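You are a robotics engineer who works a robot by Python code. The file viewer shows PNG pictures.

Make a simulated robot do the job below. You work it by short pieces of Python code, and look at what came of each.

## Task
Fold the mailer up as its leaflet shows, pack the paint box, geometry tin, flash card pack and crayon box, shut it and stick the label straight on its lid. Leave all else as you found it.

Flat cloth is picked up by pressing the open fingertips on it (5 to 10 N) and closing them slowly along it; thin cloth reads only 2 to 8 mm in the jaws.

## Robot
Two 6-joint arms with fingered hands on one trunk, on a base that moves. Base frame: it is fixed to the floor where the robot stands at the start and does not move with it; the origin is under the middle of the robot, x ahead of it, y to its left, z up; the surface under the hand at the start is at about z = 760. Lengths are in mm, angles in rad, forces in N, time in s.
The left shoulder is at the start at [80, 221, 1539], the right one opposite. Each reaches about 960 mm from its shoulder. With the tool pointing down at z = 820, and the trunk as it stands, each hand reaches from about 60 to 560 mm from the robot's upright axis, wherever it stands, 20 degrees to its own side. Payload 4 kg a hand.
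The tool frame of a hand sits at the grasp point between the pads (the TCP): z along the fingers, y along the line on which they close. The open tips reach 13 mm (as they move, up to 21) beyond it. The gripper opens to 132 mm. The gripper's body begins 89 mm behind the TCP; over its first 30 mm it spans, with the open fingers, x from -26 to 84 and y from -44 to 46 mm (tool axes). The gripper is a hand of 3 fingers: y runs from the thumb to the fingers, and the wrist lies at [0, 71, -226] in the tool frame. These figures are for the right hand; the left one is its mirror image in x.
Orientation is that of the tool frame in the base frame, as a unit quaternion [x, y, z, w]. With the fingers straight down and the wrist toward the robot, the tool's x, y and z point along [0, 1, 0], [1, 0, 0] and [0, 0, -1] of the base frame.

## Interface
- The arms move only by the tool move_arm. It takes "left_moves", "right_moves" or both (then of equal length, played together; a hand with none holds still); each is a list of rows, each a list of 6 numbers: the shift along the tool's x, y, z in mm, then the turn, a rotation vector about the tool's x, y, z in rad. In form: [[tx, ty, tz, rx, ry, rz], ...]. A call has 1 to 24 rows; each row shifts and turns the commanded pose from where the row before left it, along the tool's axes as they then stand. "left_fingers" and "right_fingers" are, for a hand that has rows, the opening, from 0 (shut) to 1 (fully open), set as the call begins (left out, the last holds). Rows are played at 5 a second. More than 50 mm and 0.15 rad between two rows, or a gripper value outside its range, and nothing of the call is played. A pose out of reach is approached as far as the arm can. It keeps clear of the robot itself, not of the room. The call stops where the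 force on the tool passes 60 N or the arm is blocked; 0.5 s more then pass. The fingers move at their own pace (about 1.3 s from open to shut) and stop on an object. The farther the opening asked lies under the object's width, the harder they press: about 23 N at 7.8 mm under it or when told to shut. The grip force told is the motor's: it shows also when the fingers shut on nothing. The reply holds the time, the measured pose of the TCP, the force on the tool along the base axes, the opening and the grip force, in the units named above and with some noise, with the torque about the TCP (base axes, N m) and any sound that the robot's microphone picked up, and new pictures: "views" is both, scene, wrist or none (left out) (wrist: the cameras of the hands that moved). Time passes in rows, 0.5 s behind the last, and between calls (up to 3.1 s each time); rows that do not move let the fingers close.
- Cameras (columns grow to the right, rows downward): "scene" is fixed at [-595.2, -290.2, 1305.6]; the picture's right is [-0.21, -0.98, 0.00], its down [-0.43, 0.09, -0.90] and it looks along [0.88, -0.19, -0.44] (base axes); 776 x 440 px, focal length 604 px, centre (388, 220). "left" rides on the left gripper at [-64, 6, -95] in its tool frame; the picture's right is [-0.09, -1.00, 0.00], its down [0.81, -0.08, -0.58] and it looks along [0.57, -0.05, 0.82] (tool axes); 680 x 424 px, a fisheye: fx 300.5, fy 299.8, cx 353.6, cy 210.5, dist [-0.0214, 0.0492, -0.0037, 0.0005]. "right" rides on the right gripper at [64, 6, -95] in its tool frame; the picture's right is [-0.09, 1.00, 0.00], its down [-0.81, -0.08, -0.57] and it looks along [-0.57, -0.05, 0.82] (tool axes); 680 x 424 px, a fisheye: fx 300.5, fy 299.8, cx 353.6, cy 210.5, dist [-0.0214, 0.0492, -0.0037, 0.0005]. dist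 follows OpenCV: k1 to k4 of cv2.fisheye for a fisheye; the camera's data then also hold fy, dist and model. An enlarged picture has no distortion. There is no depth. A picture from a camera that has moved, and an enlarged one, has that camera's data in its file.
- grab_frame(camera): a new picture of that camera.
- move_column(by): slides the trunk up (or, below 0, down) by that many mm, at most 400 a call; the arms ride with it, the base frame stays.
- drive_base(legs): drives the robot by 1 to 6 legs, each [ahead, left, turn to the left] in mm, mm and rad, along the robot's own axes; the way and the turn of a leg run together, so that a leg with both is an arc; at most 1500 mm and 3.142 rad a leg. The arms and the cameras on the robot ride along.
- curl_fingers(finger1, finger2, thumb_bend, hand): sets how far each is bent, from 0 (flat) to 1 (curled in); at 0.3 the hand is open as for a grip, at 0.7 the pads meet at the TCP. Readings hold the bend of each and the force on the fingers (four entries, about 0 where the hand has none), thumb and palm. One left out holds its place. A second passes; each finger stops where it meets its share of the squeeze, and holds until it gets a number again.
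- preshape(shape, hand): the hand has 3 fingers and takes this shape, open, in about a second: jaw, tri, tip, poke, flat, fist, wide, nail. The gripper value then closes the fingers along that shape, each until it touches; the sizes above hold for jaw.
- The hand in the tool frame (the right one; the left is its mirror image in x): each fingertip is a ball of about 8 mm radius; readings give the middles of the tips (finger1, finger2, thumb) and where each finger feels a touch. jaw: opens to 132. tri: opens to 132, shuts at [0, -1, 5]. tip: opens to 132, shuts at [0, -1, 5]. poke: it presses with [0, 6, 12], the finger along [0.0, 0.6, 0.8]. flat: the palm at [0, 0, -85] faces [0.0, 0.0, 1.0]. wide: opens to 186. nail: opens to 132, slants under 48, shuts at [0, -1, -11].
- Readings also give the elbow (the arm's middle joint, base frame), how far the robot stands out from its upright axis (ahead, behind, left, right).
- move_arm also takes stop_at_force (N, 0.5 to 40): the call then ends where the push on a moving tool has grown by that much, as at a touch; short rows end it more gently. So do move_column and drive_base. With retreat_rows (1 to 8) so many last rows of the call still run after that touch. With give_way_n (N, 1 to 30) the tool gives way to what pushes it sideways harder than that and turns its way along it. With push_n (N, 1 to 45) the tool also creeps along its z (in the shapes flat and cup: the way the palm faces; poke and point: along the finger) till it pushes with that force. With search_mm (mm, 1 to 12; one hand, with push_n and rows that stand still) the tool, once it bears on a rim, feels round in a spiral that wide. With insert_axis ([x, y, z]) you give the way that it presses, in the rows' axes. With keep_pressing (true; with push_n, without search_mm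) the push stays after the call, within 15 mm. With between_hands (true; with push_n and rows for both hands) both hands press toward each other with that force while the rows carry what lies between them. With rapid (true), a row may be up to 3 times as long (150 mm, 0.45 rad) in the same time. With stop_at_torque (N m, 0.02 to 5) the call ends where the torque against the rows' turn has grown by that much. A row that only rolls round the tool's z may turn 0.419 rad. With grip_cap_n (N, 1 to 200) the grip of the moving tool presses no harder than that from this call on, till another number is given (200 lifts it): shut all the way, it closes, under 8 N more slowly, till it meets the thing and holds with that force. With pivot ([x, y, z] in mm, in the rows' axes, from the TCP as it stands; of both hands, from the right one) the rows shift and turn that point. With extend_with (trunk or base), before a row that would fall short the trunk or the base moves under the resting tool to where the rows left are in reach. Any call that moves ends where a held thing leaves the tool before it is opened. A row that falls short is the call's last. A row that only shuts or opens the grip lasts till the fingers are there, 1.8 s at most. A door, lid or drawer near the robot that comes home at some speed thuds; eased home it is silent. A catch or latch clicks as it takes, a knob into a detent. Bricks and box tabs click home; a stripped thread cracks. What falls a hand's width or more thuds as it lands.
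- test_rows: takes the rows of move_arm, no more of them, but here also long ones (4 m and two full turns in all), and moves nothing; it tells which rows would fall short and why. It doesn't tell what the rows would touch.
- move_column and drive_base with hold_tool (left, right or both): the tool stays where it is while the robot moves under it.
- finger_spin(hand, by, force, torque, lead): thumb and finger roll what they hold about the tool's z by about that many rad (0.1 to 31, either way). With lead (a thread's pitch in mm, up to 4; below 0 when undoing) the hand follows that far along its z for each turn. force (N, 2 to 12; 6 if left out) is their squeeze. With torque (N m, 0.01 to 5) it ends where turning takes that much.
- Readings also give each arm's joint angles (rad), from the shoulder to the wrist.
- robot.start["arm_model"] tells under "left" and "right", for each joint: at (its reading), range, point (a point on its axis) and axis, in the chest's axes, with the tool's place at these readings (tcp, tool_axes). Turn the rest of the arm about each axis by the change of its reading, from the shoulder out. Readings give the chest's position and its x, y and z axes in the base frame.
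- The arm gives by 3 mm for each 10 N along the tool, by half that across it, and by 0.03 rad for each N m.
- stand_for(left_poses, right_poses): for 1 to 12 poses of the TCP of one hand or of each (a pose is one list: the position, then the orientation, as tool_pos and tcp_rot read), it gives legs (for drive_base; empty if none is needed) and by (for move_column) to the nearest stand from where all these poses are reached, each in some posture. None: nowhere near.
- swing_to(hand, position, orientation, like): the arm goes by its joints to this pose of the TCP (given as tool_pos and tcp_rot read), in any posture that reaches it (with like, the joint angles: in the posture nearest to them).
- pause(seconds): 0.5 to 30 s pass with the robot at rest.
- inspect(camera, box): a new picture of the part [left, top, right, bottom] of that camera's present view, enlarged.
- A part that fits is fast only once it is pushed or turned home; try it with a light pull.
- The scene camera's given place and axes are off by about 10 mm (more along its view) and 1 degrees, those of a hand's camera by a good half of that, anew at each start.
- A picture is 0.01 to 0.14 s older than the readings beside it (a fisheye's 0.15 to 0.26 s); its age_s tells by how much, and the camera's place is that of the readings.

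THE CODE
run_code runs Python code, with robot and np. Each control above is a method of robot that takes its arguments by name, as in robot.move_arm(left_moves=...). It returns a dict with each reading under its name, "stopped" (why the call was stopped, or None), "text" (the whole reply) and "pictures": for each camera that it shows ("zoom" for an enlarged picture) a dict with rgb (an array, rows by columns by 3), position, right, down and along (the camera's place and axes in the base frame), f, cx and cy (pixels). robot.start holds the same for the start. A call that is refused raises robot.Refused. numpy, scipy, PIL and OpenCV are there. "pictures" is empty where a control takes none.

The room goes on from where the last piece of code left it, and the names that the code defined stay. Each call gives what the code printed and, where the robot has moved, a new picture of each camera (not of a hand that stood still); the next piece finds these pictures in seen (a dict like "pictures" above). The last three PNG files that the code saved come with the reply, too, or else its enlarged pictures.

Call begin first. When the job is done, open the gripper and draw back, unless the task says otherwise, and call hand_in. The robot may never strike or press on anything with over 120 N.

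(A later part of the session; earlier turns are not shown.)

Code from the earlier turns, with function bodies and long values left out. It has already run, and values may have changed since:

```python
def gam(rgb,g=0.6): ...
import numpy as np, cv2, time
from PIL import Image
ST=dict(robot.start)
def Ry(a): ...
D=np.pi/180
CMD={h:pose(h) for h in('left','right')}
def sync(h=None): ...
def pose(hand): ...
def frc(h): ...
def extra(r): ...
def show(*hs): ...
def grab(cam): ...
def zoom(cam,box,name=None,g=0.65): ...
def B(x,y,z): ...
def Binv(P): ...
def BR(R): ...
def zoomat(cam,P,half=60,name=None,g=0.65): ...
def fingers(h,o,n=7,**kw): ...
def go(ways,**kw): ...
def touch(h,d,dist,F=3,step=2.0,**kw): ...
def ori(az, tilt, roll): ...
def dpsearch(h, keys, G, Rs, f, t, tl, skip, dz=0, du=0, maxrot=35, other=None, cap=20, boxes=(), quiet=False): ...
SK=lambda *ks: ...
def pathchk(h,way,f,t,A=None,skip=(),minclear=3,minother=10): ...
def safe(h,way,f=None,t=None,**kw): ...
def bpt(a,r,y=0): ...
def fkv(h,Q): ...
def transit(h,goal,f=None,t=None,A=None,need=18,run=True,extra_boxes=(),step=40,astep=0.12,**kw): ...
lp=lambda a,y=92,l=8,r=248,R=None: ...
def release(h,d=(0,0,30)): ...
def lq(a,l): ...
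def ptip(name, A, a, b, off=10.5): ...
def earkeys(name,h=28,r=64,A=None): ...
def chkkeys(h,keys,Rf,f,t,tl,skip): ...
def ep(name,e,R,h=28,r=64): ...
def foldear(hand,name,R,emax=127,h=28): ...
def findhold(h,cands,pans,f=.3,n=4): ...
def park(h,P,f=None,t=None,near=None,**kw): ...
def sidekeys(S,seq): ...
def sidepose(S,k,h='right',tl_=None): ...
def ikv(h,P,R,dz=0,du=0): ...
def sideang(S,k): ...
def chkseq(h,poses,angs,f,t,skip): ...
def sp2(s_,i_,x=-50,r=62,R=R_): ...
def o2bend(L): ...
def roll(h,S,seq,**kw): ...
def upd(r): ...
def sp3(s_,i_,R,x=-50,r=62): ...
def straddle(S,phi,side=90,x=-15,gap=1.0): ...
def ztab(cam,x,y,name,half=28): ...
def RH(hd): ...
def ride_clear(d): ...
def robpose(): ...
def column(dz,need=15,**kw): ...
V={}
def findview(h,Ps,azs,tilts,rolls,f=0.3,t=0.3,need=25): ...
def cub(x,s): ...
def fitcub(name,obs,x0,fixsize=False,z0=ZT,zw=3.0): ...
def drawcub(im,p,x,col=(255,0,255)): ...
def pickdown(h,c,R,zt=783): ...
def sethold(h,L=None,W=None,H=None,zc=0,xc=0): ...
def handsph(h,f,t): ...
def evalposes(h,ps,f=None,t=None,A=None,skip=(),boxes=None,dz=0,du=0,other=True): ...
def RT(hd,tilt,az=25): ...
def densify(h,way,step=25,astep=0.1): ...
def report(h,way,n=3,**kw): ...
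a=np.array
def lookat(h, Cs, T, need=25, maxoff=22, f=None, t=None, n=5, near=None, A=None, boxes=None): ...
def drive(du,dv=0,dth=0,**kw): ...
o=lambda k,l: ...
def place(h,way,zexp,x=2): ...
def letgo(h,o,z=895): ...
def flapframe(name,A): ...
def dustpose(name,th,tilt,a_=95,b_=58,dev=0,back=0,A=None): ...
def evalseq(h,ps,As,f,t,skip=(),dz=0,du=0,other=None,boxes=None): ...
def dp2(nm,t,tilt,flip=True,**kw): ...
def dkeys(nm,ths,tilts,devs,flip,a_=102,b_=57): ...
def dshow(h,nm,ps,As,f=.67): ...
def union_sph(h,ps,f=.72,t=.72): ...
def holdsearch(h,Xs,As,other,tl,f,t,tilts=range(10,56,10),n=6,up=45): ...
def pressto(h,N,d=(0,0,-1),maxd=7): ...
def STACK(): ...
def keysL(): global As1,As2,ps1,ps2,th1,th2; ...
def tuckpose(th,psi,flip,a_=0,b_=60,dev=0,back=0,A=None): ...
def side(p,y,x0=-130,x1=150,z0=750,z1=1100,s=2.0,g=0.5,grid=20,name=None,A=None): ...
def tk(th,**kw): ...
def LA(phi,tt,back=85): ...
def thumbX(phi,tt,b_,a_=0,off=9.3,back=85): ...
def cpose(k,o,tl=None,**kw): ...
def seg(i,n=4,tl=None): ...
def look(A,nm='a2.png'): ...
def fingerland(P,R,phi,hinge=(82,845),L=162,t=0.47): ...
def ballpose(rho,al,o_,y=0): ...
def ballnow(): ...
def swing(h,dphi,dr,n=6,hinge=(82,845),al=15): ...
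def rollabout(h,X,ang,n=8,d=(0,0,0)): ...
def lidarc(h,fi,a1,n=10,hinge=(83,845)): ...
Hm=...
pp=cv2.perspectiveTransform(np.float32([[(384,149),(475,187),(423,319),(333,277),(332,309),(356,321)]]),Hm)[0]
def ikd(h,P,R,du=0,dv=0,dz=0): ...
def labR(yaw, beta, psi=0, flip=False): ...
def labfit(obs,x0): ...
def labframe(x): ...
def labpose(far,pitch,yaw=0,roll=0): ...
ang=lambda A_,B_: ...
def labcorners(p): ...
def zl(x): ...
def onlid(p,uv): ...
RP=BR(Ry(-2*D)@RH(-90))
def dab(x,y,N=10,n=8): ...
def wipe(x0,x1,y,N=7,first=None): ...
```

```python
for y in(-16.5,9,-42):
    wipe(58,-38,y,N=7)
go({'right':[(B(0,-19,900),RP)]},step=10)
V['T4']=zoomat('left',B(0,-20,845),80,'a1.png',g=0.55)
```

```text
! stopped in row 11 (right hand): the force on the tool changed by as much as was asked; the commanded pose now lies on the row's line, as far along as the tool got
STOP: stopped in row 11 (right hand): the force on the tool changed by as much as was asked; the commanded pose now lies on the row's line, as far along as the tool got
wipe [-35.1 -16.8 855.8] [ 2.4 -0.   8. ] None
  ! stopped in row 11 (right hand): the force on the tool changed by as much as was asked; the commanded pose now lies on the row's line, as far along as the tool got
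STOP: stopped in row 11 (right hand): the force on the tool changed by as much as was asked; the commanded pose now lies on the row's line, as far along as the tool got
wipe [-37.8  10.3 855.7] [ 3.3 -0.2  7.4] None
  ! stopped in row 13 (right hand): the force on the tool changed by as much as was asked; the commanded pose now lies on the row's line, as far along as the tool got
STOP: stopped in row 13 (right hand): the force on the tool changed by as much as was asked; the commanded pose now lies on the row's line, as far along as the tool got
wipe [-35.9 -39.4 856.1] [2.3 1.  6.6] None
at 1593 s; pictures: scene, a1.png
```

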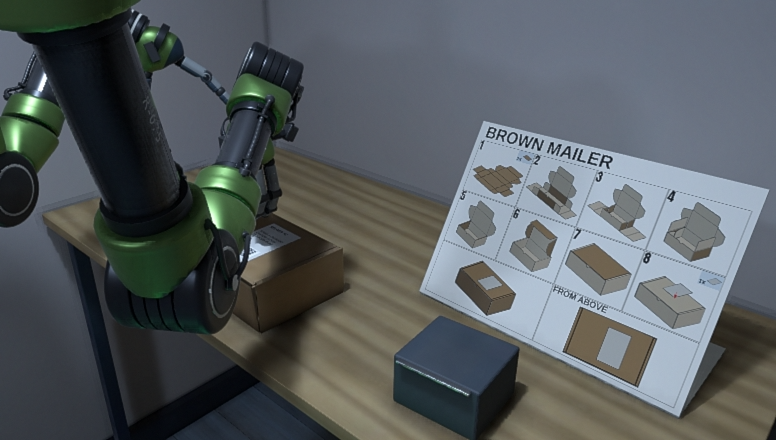

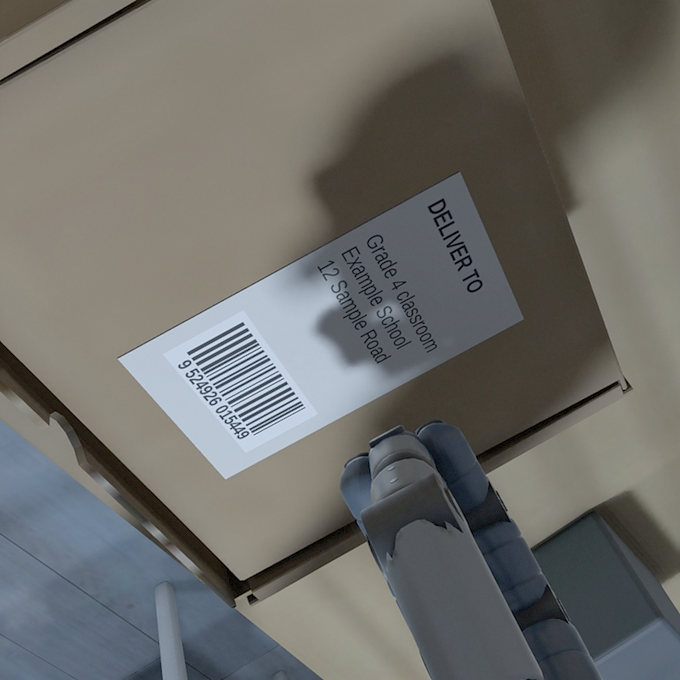

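```python
safe('right',[(B(-20,-19,960),RP)],step=20)
fingers('right',1.0,6,grip_cap_n=200)
V['top']=zoomat('right',B(0,0,845),210,'a3.png',g=0.55)
column(60)
park('right',(250,-230,1030),need=25)
upd(robot.pause(seconds=30));show()
V['F']=zoom('scene',[150,180,360,345],'a1.png',g=0.55)
V['F2']=zoomat('left',B(0,0,830),150,'a2.png',g=0.55)
```

```text
right OK clear (56.5, 'ftip', 'lid', '1/5') other (149, 'palm', 'ttip') elbow 255 margin 0.29 err 0 ok
{'left': (99, ''), 'right': (99, '')}
chest [ -31.9    0.1 1424.6] None
Traceback (most recent call last):
  File "code245", line 6, in <module>
    park('right',(250,-230,1030),need=25)
    ~~~~^^^^^^^^^^^^^^^^^^^^^^^^^^^^^^^^^
  File "code86", line 9, in park
    i=o[np.argmax(c>=min(30,c.max()))];print('park',G[i])
                            ~~~~~^^
ValueError: zero-size array to reduction operation maximum which has no identity
at 1599 s; pictures: scene, right, left, a3.png
```

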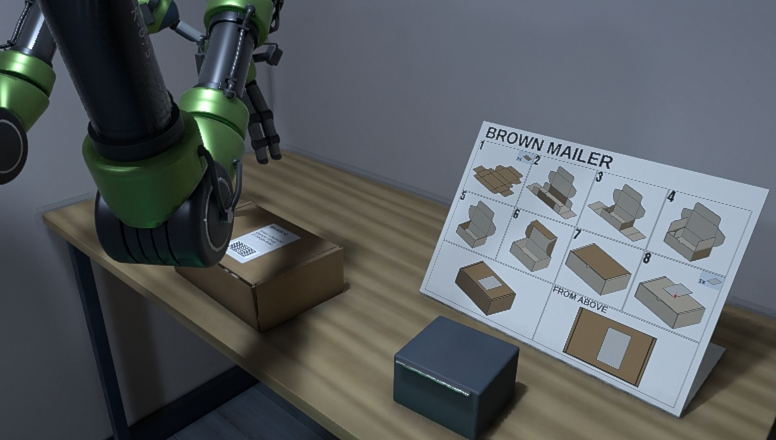

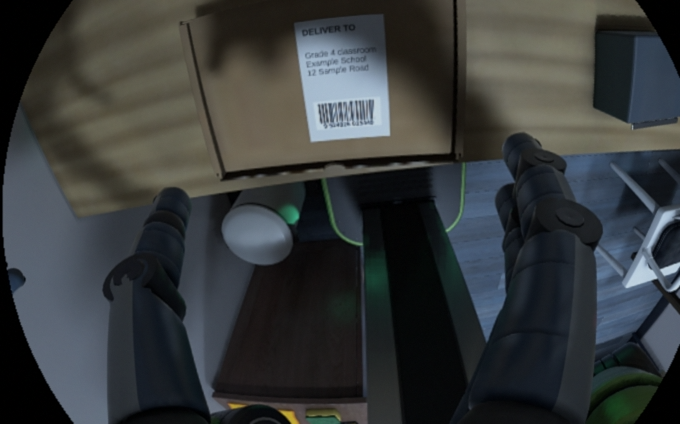

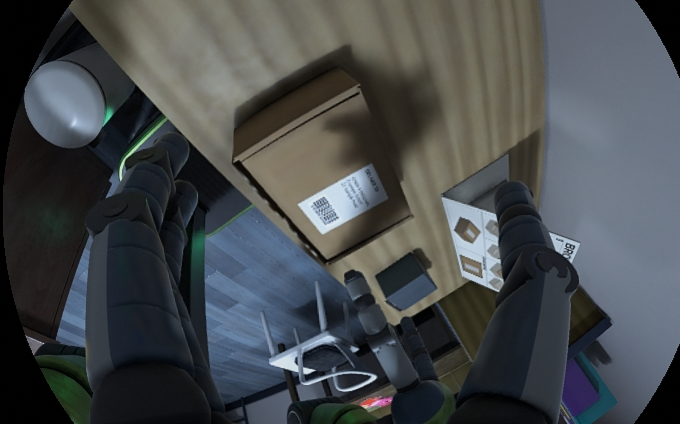

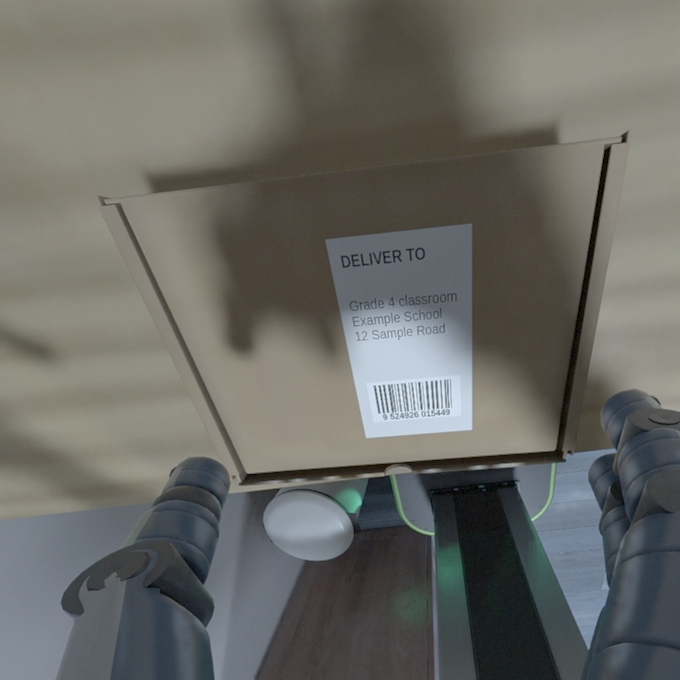

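```python
transit('right',(a([300,-170,1060.]),ori(-30,70,-75)),need=25)
upd(robot.pause(seconds=30));show()
V['F2']=zoomat('left',B(0,0,830),130,'a2.png',g=0.55)
V['F']=zoom('scene',[150,180,360,345],'a1.png',g=0.55)
now=grab('scene')['rgb'];st=robot.start['pictures']['scene']['rgb']
Image.fromarray(np.vstack([gam(st,0.7),gam(now,0.7)])).save('a3.png')
Hm=cv2.getPerspectiveTransform(np.float32([(98,197),(628,132),(574,453),(231,479)]),np.float32([(83,130),(83,-130),(-83,-130),(-83,130)]))
pp=cv2.perspectiveTransform(np.float32([[(326,239),(472,223),(472,430),(365,438)]]),Hm)[0];print(pp.round(1),pp.mean(0).round(1))
print([l for l in ST['text'].split('\n') if 'stops' in l])
```

```text
Traceback (most recent call last):
  File "code246", line 2, in <module>
    transit('right',(a([300,-170,1060.]),ori(-30,70,-75)),need=25)
    ~~~~~~~^^^^^^^^^^^^^^^^^^^^^^^^^^^^^^^^^^^^^^^^^^^^^^^^^^^^^^^
Short: goal bad: clear -20  elbow 341 margin 0.05 q [-1.15 -0.76  2.52 -0.97 -1.13  2.71]
at 1599 s; pictures: none, as the robot has not moved
```

```python
park('right',(370,-200,1040),need=25)
upd(robot.pause(seconds=30));show()
V['F2']=zoomat('left',B(0,0,830),130,'a2.png',g=0.55)
V['F']=zoom('scene',[150,180,360,345],'a1.png',g=0.55)
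now=grab('scene')['rgb'];st=robot.start['pictures']['scene']['rgb']
Image.fromarray(np.vstack([gam(st,0.7),gam(now,0.7)])).save('a3.png')
Hm=cv2.getPerspectiveTransform(np.float32([(98,197),(628,132),(574,453),(231,479)]),np.float32([(83,130),(83,-130),(-83,-130),(-83,130)]))
pp=cv2.perspectiveTransform(np.float32([[(326,239),(472,223),(472,430),(365,438)]]),Hm)[0];print(pp.round(1),pp.mean(0).round(1))
print([l for l in ST['text'].split('\n') if 'stops' in l])
```

```text
park (90, 30, 135)
right transit rows 9 legs 1 min clear 99
left P [ 431.6  300.1 1069.5] z [ 0.23 -0.26 -0.94] y [-0.8   0.5  -0.33] F [-0.5 -0.6 -0.9] open 130.8 grip 0.1 ff [0.0, 0.0, 0.0, 0.0, 0.0, 0.0] q [ 0.56  0.03  2.3   0.94 -1.68  2.5 ]
right P [ 369.6 -200.1 1038.8] z [ 0.02  0.5  -0.86] y [-0.74 -0.57 -0.35] F [-0.4 -0.1  0.2] open 132.1 grip 0.0 ff [0.0, 0.1, 0.1, 0.0, 0.0, 0.0] q [ 0.47 -0.12  2.29  1.14 -1.74  2.57]
[[ 56.3  19.7]
 [ 56.1 -57.4]
 [-58.6 -55.8]
 [-58.1  20.4]] [ -1.1 -18.3]
['stops so far: 2, the hardest at 61 N']
at 1632 s; pictures: scene, right, a2.png, a1.png, a3.png
```

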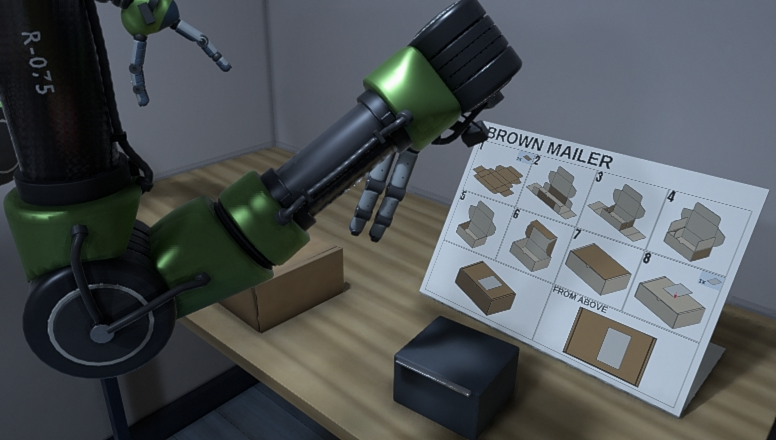

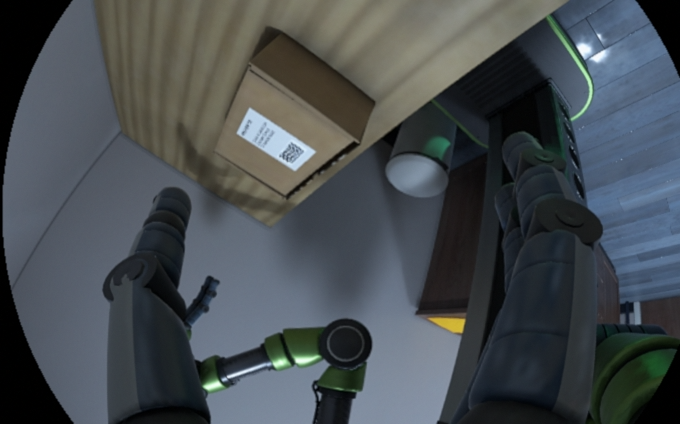

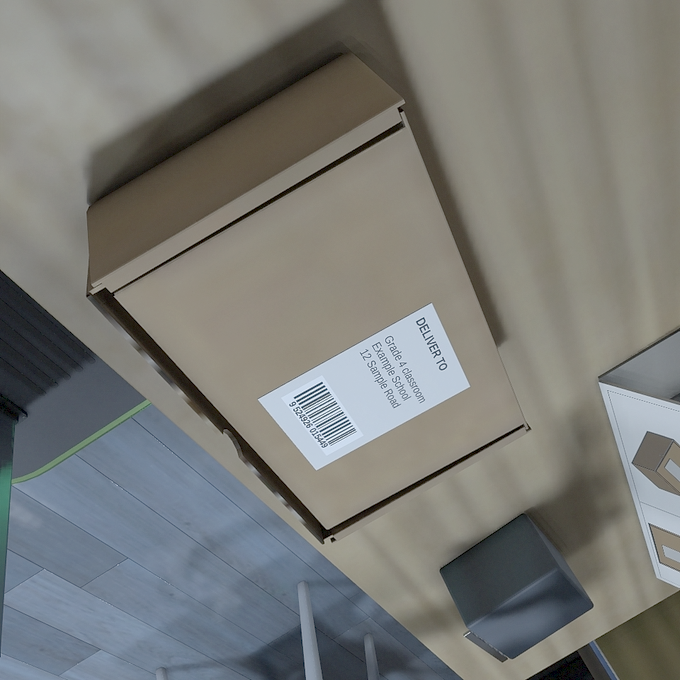

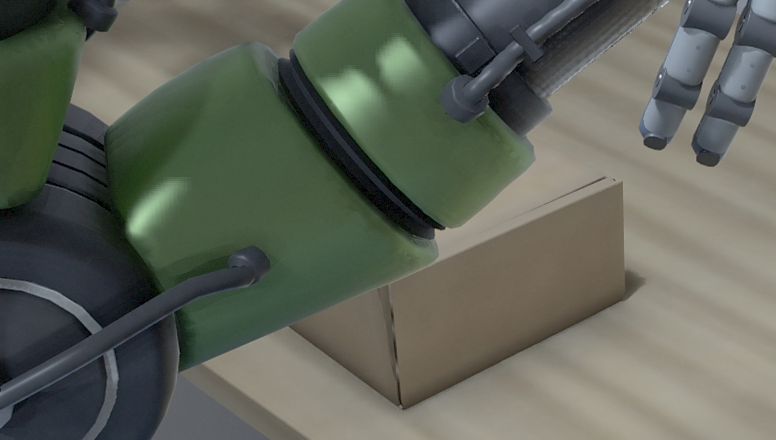

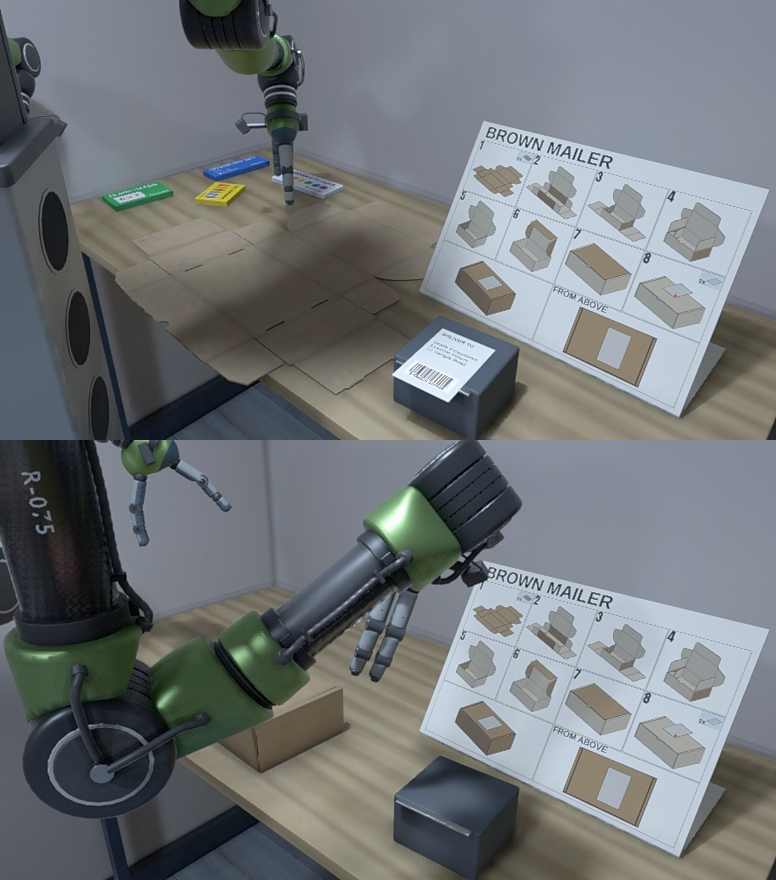

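Request:
hand_in()

```text
Handed in.
```

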